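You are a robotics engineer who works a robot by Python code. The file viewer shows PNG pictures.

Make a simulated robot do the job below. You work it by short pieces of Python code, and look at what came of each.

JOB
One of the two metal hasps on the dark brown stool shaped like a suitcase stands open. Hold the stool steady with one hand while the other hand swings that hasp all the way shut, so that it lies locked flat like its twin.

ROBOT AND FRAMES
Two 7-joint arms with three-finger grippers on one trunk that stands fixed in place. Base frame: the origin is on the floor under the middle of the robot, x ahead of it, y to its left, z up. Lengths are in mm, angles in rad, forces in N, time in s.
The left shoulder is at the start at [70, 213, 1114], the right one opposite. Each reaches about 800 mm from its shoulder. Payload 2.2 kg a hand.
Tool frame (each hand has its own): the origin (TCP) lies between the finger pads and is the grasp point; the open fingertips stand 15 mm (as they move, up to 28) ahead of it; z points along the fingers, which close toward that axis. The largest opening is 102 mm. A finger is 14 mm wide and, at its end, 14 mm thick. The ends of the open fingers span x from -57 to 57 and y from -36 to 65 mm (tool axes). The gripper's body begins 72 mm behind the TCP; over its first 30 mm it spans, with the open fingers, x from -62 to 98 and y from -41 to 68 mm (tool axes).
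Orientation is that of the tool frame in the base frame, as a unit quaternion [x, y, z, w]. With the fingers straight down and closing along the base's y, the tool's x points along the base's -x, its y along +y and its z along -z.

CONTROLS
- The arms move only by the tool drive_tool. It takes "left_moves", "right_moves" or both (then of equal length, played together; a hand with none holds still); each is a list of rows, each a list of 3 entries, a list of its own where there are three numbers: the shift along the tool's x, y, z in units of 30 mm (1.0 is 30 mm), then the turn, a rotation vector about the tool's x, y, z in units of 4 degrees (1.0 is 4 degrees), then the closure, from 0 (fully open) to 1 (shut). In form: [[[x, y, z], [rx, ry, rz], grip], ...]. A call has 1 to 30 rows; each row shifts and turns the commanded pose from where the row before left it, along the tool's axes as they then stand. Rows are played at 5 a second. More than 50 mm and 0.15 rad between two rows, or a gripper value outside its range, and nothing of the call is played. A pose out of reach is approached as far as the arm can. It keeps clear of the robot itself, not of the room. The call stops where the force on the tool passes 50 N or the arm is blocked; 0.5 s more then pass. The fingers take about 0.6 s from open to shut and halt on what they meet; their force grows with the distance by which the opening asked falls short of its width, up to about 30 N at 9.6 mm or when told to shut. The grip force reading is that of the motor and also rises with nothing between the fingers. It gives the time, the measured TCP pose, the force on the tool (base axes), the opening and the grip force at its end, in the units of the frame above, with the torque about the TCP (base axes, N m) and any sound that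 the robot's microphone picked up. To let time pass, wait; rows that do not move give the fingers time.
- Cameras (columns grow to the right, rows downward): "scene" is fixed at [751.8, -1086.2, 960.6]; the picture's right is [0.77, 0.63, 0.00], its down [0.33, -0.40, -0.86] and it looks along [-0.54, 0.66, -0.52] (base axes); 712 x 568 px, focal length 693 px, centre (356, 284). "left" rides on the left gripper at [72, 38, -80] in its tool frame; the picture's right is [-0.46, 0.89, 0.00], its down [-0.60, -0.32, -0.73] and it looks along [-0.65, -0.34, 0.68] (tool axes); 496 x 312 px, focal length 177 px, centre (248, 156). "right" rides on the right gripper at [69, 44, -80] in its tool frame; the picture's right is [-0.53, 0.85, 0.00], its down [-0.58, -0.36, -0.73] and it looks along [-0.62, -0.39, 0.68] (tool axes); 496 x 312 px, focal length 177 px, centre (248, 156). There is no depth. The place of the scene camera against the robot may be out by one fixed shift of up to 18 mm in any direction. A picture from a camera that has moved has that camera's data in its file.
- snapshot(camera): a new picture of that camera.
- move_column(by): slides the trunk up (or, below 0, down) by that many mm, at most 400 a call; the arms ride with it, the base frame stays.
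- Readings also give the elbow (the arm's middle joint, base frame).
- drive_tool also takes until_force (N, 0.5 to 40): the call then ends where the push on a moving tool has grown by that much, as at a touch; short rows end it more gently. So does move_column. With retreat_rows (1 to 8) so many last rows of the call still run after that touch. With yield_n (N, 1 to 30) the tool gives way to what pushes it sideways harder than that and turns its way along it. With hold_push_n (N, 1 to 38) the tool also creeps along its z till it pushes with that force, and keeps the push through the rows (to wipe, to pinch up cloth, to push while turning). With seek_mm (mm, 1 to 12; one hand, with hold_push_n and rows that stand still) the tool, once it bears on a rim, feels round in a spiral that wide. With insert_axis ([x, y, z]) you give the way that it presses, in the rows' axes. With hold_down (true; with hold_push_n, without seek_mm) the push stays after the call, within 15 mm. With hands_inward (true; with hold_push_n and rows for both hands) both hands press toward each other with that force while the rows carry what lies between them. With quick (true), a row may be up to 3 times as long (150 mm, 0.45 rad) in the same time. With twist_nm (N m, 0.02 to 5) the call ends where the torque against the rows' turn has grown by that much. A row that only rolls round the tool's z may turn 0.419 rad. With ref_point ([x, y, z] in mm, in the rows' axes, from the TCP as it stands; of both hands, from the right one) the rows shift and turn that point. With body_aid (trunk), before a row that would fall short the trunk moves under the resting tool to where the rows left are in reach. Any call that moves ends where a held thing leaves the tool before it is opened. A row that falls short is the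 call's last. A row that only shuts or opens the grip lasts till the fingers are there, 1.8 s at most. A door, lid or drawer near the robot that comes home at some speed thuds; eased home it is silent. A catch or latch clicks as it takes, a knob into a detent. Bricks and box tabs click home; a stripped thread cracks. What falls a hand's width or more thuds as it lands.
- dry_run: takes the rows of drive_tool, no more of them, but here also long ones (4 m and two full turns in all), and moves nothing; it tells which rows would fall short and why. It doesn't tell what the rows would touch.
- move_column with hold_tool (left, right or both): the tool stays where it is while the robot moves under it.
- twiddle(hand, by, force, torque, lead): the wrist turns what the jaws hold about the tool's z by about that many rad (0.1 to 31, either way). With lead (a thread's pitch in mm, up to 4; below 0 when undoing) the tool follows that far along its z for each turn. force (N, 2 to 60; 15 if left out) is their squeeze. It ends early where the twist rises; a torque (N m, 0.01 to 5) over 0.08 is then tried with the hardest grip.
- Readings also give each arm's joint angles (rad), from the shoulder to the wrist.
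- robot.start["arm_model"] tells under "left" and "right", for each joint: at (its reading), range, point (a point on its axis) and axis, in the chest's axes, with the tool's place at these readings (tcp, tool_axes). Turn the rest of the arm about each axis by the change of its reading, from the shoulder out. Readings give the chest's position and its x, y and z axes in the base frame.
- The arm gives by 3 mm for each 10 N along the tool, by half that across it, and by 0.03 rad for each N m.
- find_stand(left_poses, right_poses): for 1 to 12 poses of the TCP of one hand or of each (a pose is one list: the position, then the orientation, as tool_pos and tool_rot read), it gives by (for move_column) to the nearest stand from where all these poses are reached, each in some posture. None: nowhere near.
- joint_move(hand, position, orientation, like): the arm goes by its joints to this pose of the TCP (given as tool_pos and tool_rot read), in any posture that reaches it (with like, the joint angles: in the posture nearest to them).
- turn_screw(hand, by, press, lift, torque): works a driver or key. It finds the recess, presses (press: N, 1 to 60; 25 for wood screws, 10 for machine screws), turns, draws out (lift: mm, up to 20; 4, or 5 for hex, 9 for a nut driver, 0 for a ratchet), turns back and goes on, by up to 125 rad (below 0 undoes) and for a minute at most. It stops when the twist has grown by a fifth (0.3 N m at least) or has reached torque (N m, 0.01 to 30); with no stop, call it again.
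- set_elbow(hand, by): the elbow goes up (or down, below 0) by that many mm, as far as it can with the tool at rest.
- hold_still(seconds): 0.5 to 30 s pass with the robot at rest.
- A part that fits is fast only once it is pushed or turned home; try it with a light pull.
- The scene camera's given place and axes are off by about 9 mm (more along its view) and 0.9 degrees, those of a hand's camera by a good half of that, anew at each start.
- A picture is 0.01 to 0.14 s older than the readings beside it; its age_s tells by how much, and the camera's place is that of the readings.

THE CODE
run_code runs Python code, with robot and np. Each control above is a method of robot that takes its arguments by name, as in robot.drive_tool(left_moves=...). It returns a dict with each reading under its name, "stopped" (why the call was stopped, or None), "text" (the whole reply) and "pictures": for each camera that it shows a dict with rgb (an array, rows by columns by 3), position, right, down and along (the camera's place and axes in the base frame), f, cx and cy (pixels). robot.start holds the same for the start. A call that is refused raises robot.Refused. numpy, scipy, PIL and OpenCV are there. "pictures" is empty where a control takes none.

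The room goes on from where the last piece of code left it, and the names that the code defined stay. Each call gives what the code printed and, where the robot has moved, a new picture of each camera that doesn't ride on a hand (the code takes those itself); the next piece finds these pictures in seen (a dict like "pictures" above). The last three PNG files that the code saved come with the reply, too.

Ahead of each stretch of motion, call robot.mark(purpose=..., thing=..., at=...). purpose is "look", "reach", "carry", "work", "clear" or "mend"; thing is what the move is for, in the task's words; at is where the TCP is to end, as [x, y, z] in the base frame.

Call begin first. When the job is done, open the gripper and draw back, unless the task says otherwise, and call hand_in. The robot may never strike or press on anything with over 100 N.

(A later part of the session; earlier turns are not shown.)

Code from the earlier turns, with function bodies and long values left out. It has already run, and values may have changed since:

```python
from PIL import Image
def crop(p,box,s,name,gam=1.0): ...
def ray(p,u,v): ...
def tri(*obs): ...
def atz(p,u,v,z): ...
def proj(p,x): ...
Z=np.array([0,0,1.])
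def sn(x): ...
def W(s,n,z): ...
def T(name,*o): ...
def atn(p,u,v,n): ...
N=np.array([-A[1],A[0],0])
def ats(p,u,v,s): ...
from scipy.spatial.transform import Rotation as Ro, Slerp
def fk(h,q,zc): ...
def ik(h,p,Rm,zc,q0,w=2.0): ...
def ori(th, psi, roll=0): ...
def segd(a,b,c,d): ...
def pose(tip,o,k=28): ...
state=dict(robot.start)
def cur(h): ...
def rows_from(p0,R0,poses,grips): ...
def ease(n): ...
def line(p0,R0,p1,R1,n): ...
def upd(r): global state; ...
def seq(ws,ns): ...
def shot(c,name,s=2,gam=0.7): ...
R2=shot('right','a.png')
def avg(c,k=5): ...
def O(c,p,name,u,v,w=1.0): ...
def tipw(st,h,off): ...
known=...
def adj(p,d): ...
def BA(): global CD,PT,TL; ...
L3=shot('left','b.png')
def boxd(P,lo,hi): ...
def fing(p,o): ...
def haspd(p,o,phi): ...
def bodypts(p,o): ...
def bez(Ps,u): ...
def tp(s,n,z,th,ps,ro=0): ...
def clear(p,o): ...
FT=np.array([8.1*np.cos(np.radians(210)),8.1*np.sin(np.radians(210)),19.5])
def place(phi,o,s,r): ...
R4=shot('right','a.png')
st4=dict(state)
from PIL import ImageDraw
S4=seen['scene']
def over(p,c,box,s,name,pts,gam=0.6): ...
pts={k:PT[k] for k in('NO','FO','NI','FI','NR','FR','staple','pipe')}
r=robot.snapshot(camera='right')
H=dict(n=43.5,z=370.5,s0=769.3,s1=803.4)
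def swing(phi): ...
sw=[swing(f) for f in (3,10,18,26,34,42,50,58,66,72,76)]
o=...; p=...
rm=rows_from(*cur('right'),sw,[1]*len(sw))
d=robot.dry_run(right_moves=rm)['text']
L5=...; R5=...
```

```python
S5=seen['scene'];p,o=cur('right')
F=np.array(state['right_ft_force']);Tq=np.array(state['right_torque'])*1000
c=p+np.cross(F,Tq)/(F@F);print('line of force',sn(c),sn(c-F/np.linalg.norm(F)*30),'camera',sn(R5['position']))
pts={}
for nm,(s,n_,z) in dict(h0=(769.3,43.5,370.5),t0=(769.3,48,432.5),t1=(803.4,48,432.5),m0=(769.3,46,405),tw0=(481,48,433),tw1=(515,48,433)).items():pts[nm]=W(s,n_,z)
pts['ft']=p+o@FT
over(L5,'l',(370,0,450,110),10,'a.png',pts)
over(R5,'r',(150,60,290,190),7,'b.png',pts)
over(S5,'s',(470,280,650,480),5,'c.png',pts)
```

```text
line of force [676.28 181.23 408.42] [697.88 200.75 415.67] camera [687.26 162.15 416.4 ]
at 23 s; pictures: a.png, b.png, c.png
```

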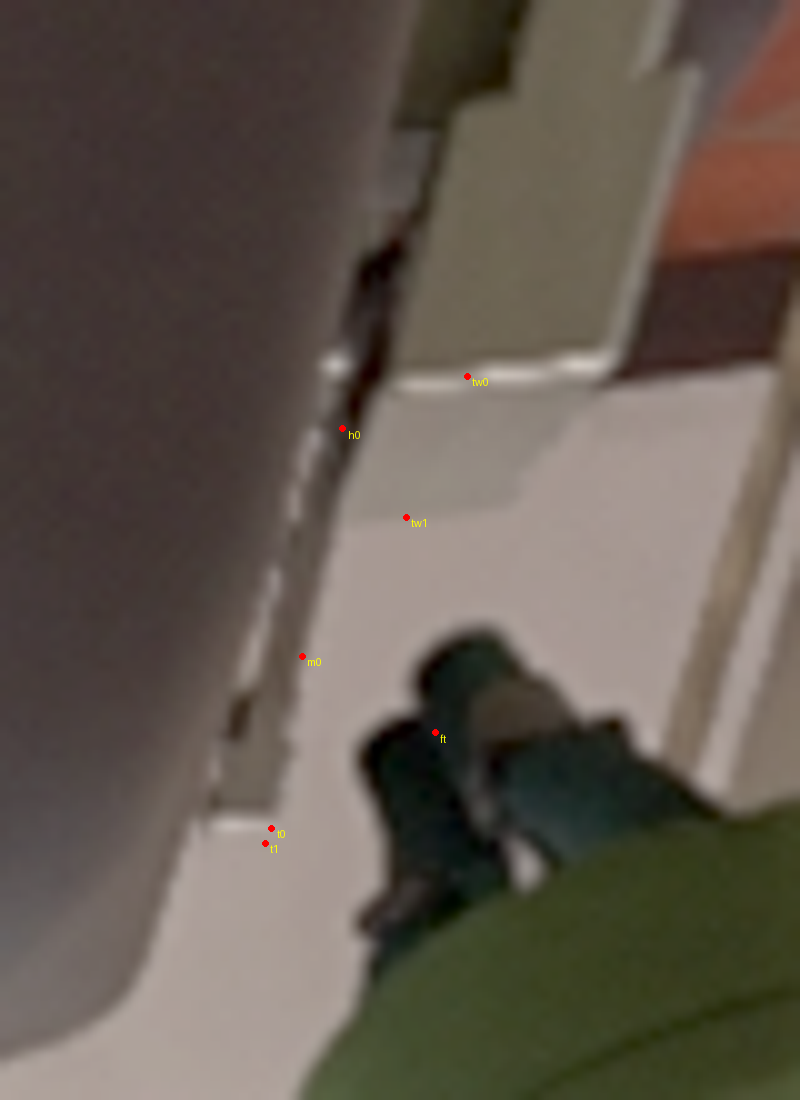

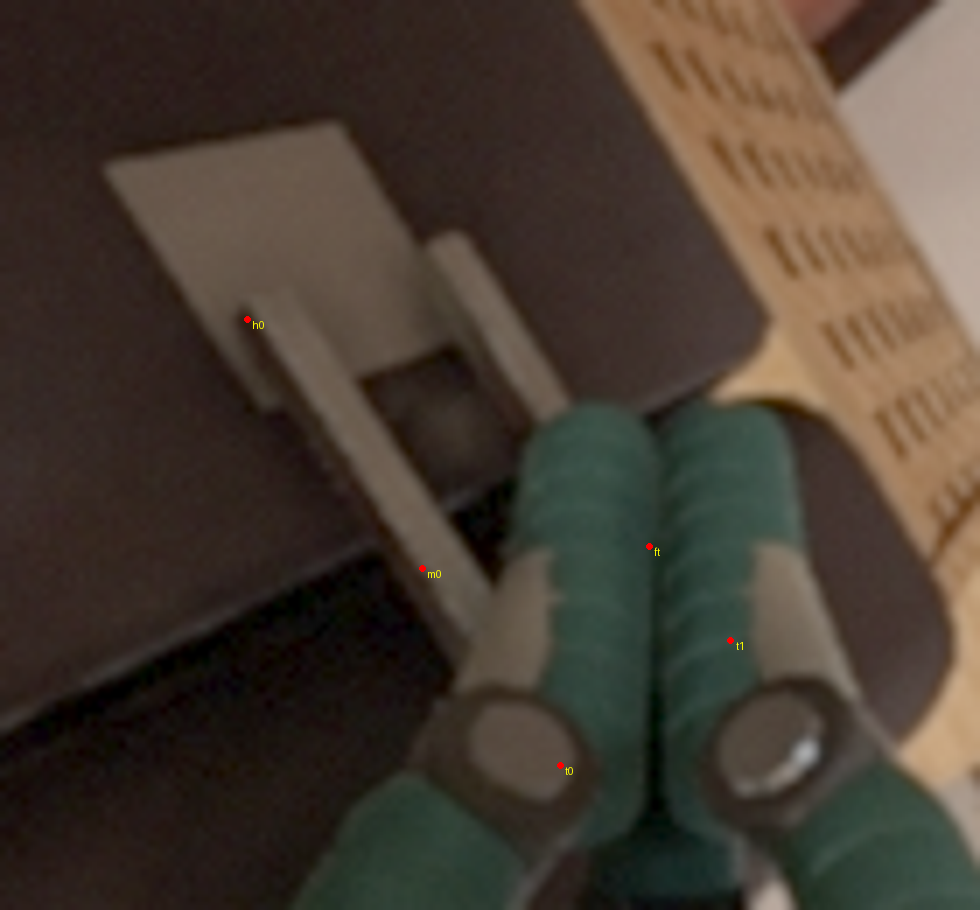

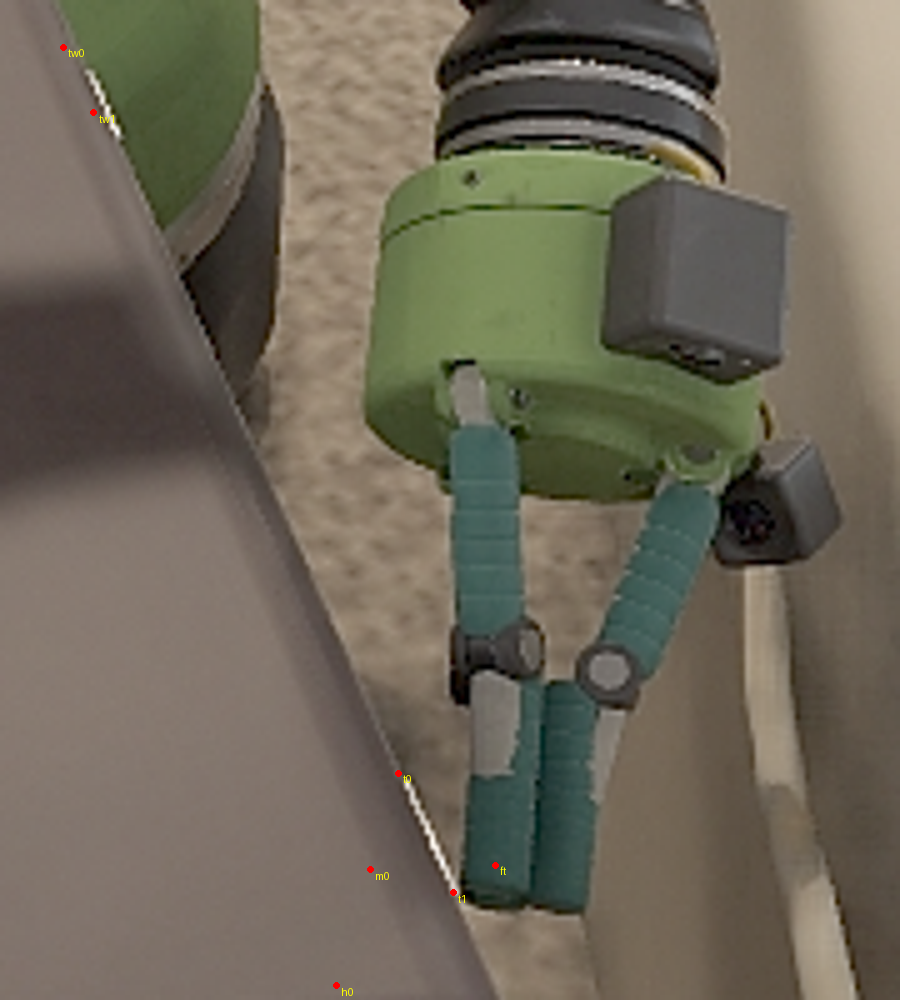

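```python
p0,o0=cur('right');f0=sn(p0+o0@FT);print(f0)
o1=ori(35,20,33);sl=Slerp([0,1],Ro.from_matrix([o0,o1]))
pr=[]
for u,f in [(.5,(781,63.5,420.5)),(1,(782,60.5,424)),(1,(782.5,58.5,425)),(1,(782.5,57,425)),(1,(782.5,55.5,425)),(1,(782.5,54,425)),(1,(782.5,53,425))]:
    o=sl(u).as_matrix();pr.append((W(*f)-o@FT,o))
print(clear(*pr[-1]))
robot.mark(purpose='work',thing='press the hasp home',at=list(map(float,pr[-1][0])))
upd(robot.drive_tool(right_moves=rows_from(p0,o0,pr,[1]*len(pr)),until_force=9))
p,o=cur('right');print(sn(p+o@FT))
L6=robot.snapshot(camera='left')['pictures']['left'];pts['ft']=p+o@FT
over(L6,'l',(370,0,450,110),10,'a.png',pts)
```

```text
[781.61  66.98 416.79]
[ 8. 56. 35.]
t: 24.8
left_tool_pos: [283.9, -327.8, 491.0]
left_tool_rot: [0.395, 0.764, -0.427, 0.278]
left_ft_force: [0.8, 4.4, 16.4]
left_still pressing with: 15
left_torque: [-0.15, -0.01, 0.04]
left_finger_gap: 0.0
left_gripper_force: 27.1
left_joint angles: [0.586, -0.183, -1.372, 1.604, 0.503, -0.794, 0.585]
left_elbow: [238.9, 129.1, 536.6]
right_tool_pos: [579.2, -506.7, 431.0]
right_tool_rot: [0.513, 0.726, -0.238, 0.391]
right_ft_force: [5.4, 5.3, -0.9]
right_torque: [0.05, -0.08, 0.15]
right_finger_gap: 0.1
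right_gripper_force: 30.0
right_joint angles: [1.213, 0.834, -1.77, 1.199, 0.487, -1.276, 2.072]
right_elbow: [275.2, -414.8, 692.1]
right joints allow a turn about the tool's z of: [1.047, -5.236]
trunk travel left (down, up): [-314.0, 626.0]
chest position: [-0.6, 0.8, 777.3]
chest axes: [[1.0, 0.0, 0.0005], [0.0, 1.0, -0.0019], [-0.0005, 0.0019, 1.0]]
left tip snz [452.61 -34.75 477.55] elbow [ 70.8  262.16 536.6 ] F snz [-2.64  3.61 16.4 ]
right tip snz [787.65  63.52 414.74] elbow [490.32 -85.91 692.1 ] F snz [-0.13  7.57 -0.9 ]
[783.27  60.31 425.14]
at 25 s; pictures: scene, a.png
```

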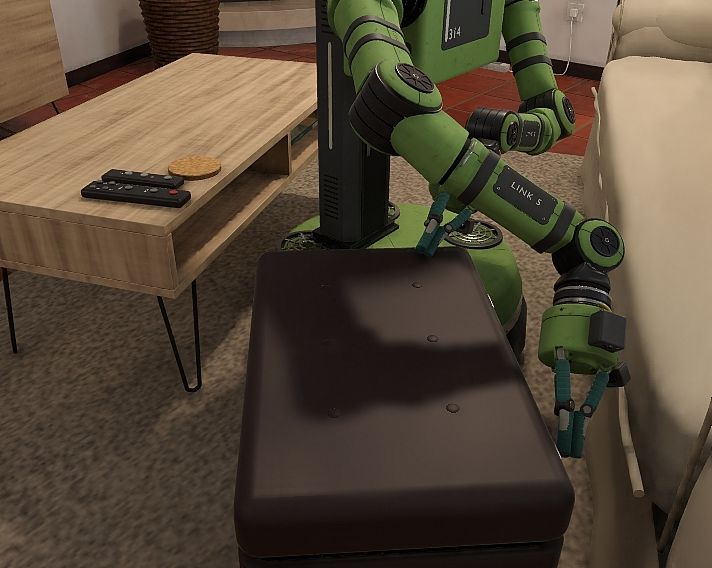

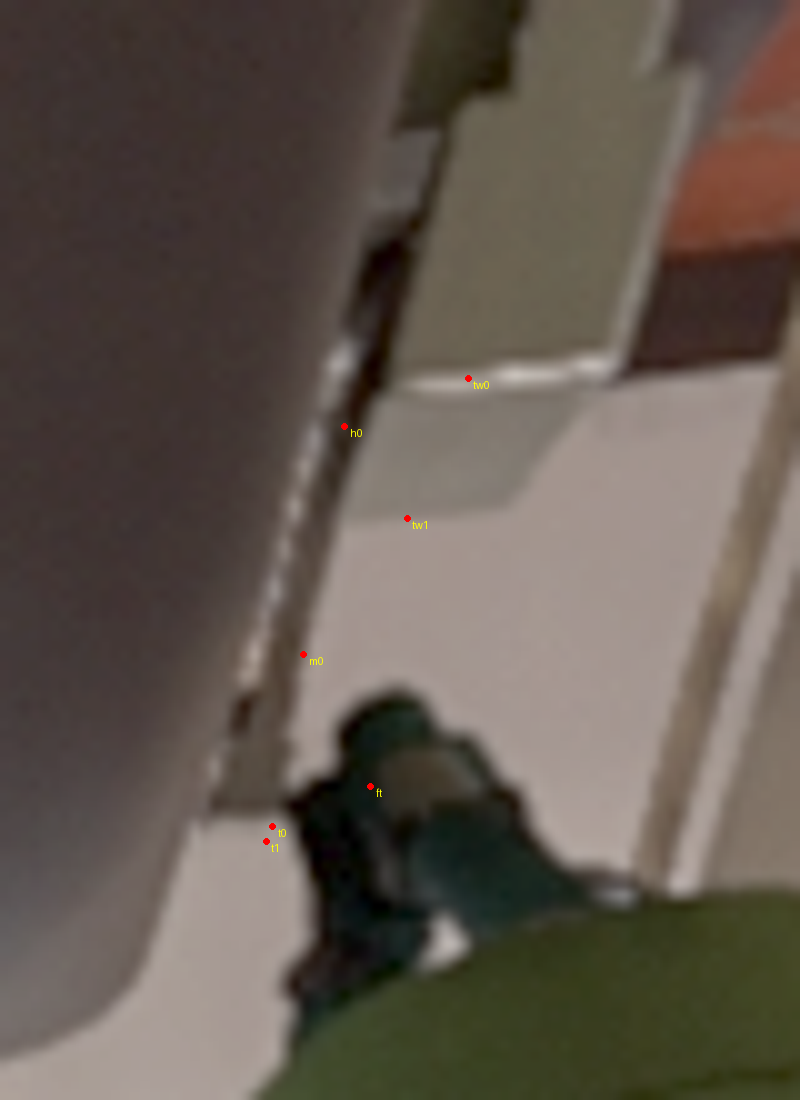

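```python
p0,o0=cur('right');t=sn(p0+28*o0[:,2])
ctrl=[[*t,35,20,33],[780,85,418,36,14,28],[765,95,480,38,12,24],[735,95,580,40,12,22]]
n=12
ro=[tp(*bez(ctrl,u)) for u in ease(n)]
pl,ol=cur('left')
lo=[(pl,ol)]+[(pl+bez([[0,0,0],Z*45,W(-40,30,90)],u),ol) for u in ease(n-1)]
g=[1]*8+[.7,.35,0,0]
for a,b in zip(ro,lo):print(sn(a[0]+28*a[1][:,2]),clear(*a),round(haspd(*a,90)[0],1),sn(a[0]+a[1]@np.array([69,44,-80])),sn(b[0]))
lm=rows_from(pl,ol,lo,g);rm=rows_from(p0,o0,ro,g)
print(robot.dry_run(left_moves=lm,right_moves=rm)['text'])
```

```text
[786.85  65.65 415.26] [16. 57. 29.] 7.6 [682.78 152.12 422.54] [433.2  -19.71 491.  ]
[785.35  69.16 417.11] [18. 59. 30.] 11.1 [679.16 153.03 424.26] [433.14 -19.67 494.41]
[783.    73.61 421.55] [22. 63. 32.] 15.5 [674.22 154.09 428.64] [432.76 -19.38 500.45]
[779.66  78.48 429.9 ] [27. 71. 38.] 21.6 [668.15 155.11 437.08] [431.64 -18.54 508.78]
[775.23  83.2  443.05] [36. 85. 46.] 28.7 [661.16 155.94 450.55] [429.35 -16.82 518.91]
[769.71  87.32 461.09] [ 49. 101.  57.] 41.4 [653.46 156.48 469.15] [425.62 -14.03 530.17]
[763.25  90.54 483.17] [ 59. 117.  71.] 60.1 [645.32 156.69 492.  ] [420.44 -10.14 541.83]
[756.23  92.77 507.52] [ 76. 137.  86.] 82.8 [637.11 156.62 517.24] [414.16  -5.43 553.09]
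[749.21  94.1  531.79] [ 95. 158. 102.] 106.2 [629.32 156.35 542.4 ] [407.45  -0.39 563.22]
[742.9   94.75 553.41] [115. 178. 115.] 127.6 [622.56 155.97 564.82] [401.16   4.32 571.55]
[737.97  94.97 570.05] [130. 193. 126.] 144.2 [617.4  155.62 582.07] [396.18   8.06 577.59]
[735.  95. 580.] [139. 203. 132.] 154.2 [614.33 155.38 592.39] [393.2   10.29 581.  ]
every row is in reach
at 25 s; pictures: scene
```

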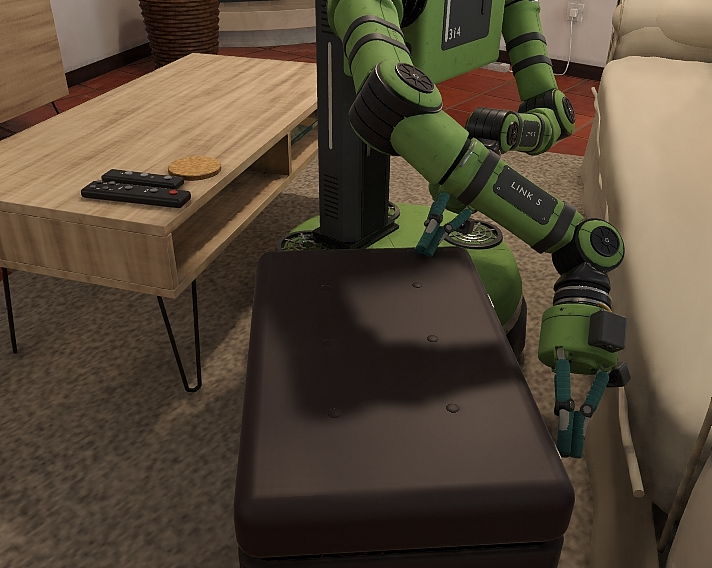

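```python
ctrl=[[*t,35,20,33],[780,85,420,36,10,20],[765,92,480,38,10,20],[735,95,580,40,10,20]]
ro=[tp(*bez(ctrl,u)) for u in ease(n)]
print(np.min([clear(*a) for a in ro],axis=0))
rm=rows_from(p0,o0,ro,g)
robot.mark(purpose='clear',thing='the shut hasp and the stool',at=list(map(float,ro[-1][0])))
upd(robot.drive_tool(left_moves=lm,right_moves=rm))
S7=robot.snapshot(camera='scene')['pictures']['scene']
over(S7,'s',(470,280,650,520),4,'c.png',{})
L7=shot('left','b.png');R7=shot('right','a.png')
```

```text
[16. 57. 30.]
t: 26.3
left_tool_pos: [283.8, -322.8, 512.9]
left_tool_rot: [0.396, 0.772, -0.418, 0.271]
left_ft_force: [-0.5, 0.3, 0.3]
left_torque: [0.02, 0.0, 0.0]
left_finger_gap: 0.0
left_gripper_force: 29.5
left_joint angles: [0.616, -0.19, -1.346, 1.667, 0.517, -0.894, 0.613]
left_elbow: [240.5, 128.4, 545.8]
right_tool_pos: [576.9, -490.3, 465.2]
right_tool_rot: [0.387, 0.806, -0.249, 0.374]
right_ft_force: [0.2, 0.0, -0.8]
right_torque: [0.0, 0.05, -0.02]
right_finger_gap: 0.1
right_gripper_force: 29.4
right_joint angles: [1.306, 0.948, -1.796, 1.429, 0.482, -1.295, 1.799]
right_elbow: [259.1, -442.5, 717.2]
left joints allow a turn about the tool's z of: [5.411, 0.0]
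right joints allow a turn about the tool's z of: [1.396, -5.061]
trunk travel left (down, up): [-315.0, 625.0]
chest position: [-0.1, 0.0, 777.9]
chest axes: [[1.0, 0.0, -0.0001], [0.0, 1.0, 0.0001], [0.0001, -0.0001, 1.0]]
stopped in row 6 (left hand): the held thing left the tool; the commanded pose is now the measured one
left tip snz [448.64 -31.13 498.78] elbow [ 72.41 262.84 545.8 ] F snz [-0.56 -0.16  0.3 ]
right tip snz [774.67  75.99 448.49] elbow [ 499.33 -116.65  717.2 ] F snz [ 0.14  0.15 -0.8 ]
at 26 s; pictures: scene, c.png, b.png, a.png
```

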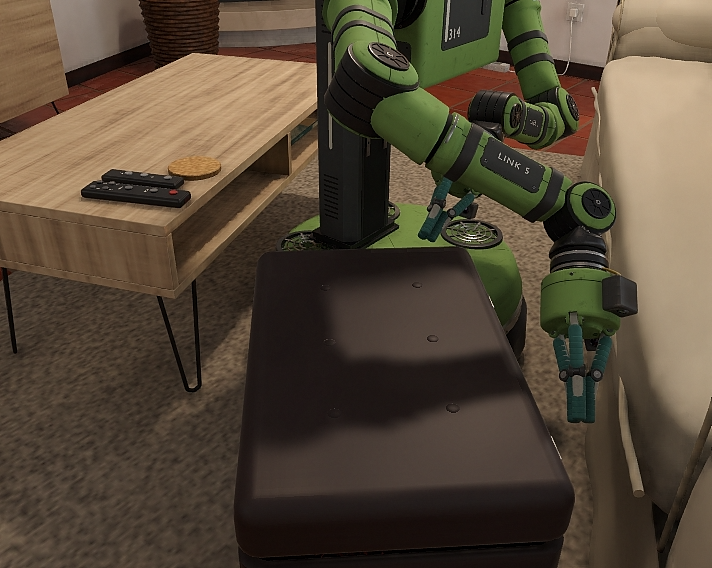

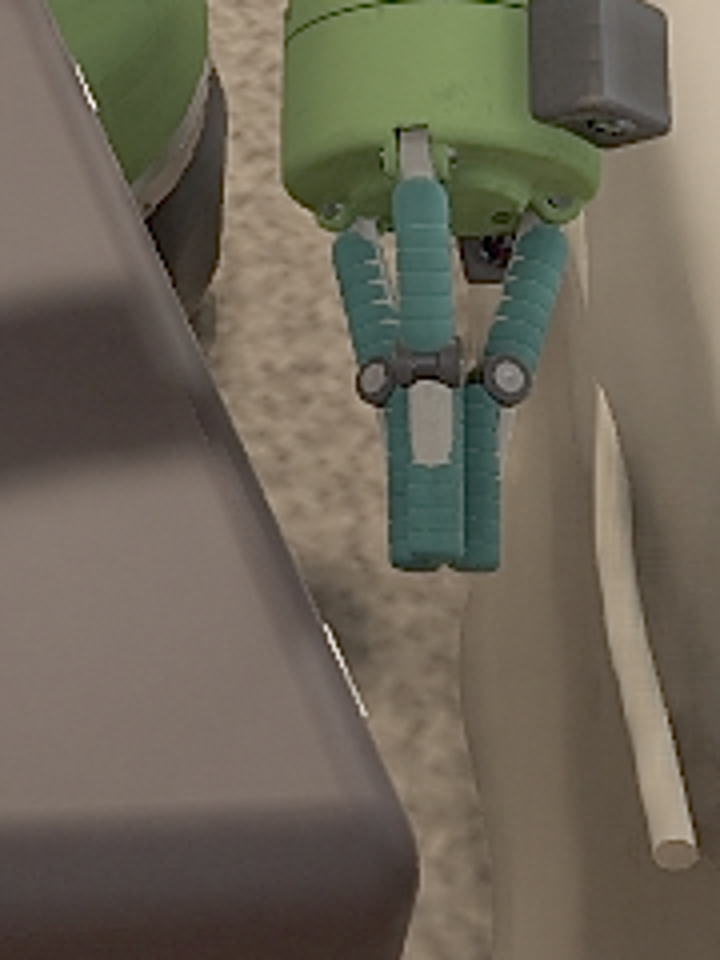

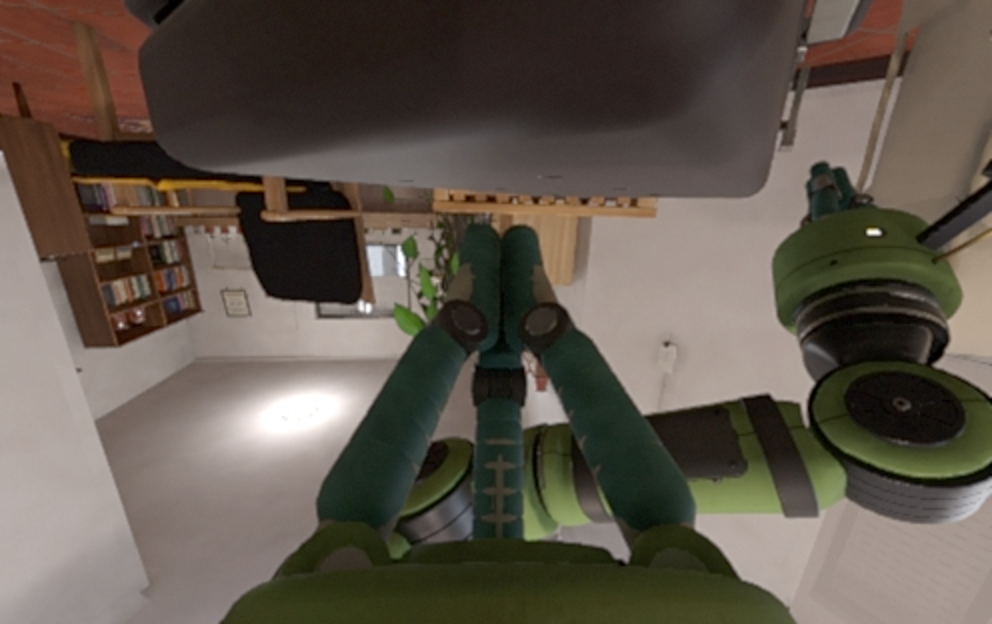

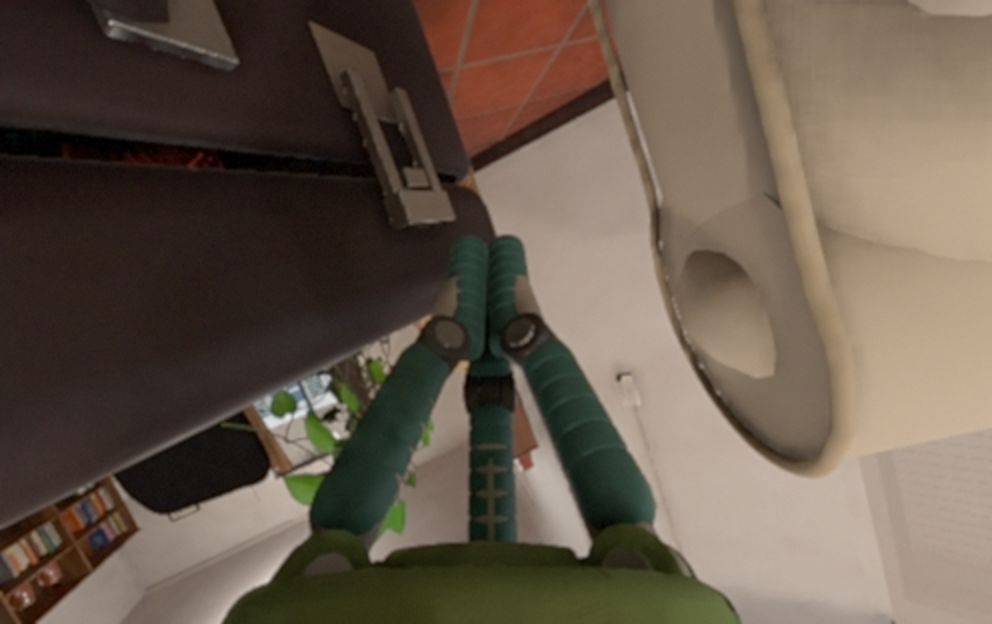

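```python
n=8
ro2=line(*cur('right'),*ro[-1],n);lo2=line(*cur('left'),*lo[-1],n)
lm=rows_from(*cur('left'),lo2,[1,1,.8,.5,.2,0,0,0]);rm=rows_from(*cur('right'),ro2,[1,1,1,1,.7,.35,0,0])
d=robot.dry_run(left_moves=lm,right_moves=rm)['text'];print(d)
if d.startswith('every'):
    robot.mark(purpose='clear',thing='the shut hasp and the stool',at=list(map(float,ro2[-1][0])))
    upd(robot.drive_tool(left_moves=lm,right_moves=rm))
    S8=robot.snapshot(camera='scene')['pictures']['scene']
    over(S8,'s',(470,280,650,520),4,'c.png',{})
```

```text
every row is in reach
t: 29.2
left_tool_pos: [277.3, -278.5, 581.3]
left_tool_rot: [0.395, 0.766, -0.424, 0.278]
left_ft_force: [-0.6, 0.0, -0.4]
left_torque: [-0.01, -0.01, 0.04]
left_finger_gap: 100.1
left_gripper_force: 0.0
left_joint angles: [0.668, -0.113, -1.258, 1.962, 0.553, -1.105, 0.693]
left_elbow: [262.8, 151.3, 548.4]
right_tool_pos: [562.6, -449.6, 600.0]
right_tool_rot: [0.357, 0.833, -0.231, 0.354]
right_ft_force: [-1.4, 0.2, 0.0]
right_torque: [0.0, -0.03, -0.02]
right_finger_gap: 100.0
right_gripper_force: 0.1
right_joint angles: [1.573, 1.072, -1.7, 1.749, 0.681, -1.559, 1.552]
right_elbow: [239.0, -465.3, 775.8]
left joints allow a turn about the tool's z of: [4.363, -0.349]
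right joints allow a turn about the tool's z of: [1.571, -4.712]
trunk travel left (down, up): [-315.0, 625.0]
chest position: [-0.2, 0.0, 777.4]
chest axes: [[1.0, 0.0, 0.0], [0.0, 1.0, 0.0], [0.0, 0.0, 1.0]]
left tip snz [412.31  -5.47 567.7 ] elbow [ 71.15 294.78 548.4 ] F snz [-0.41 -0.44 -0.4 ]
right tip snz [734.53  94.95 582.01] elbow [ 502.03 -146.93  775.8 ] F snz [-1.11 -0.88  0.  ]
at 29 s; pictures: scene, c.png
```

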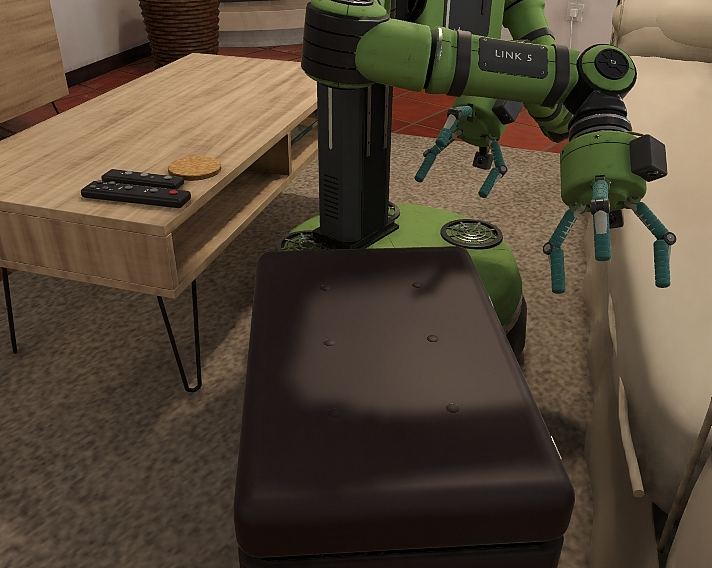

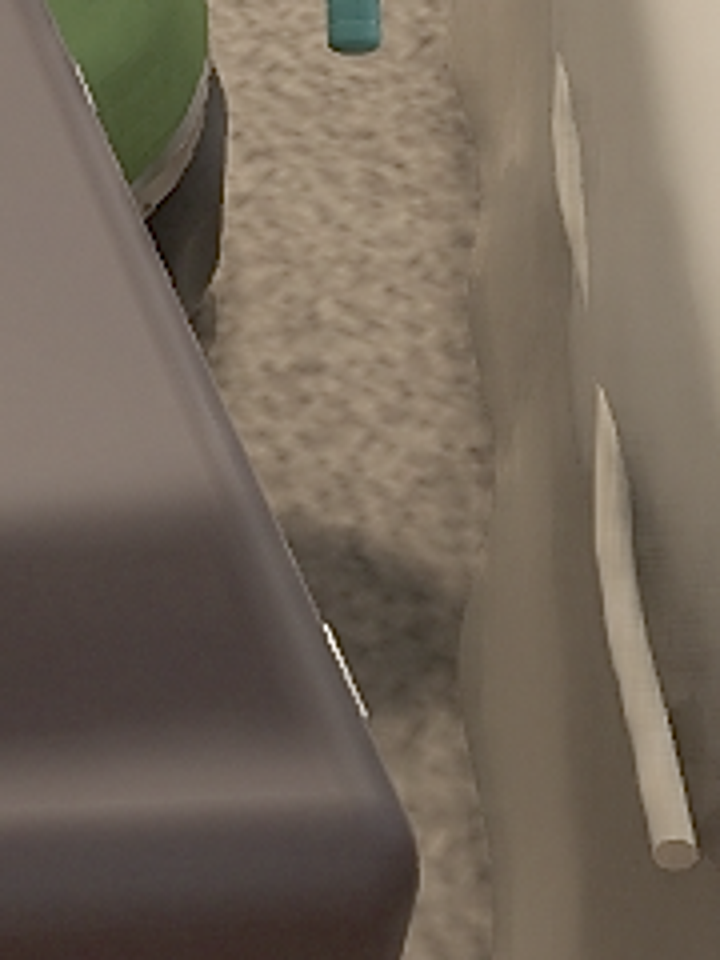

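Request:
hand_in()

```text
Handed in.
```

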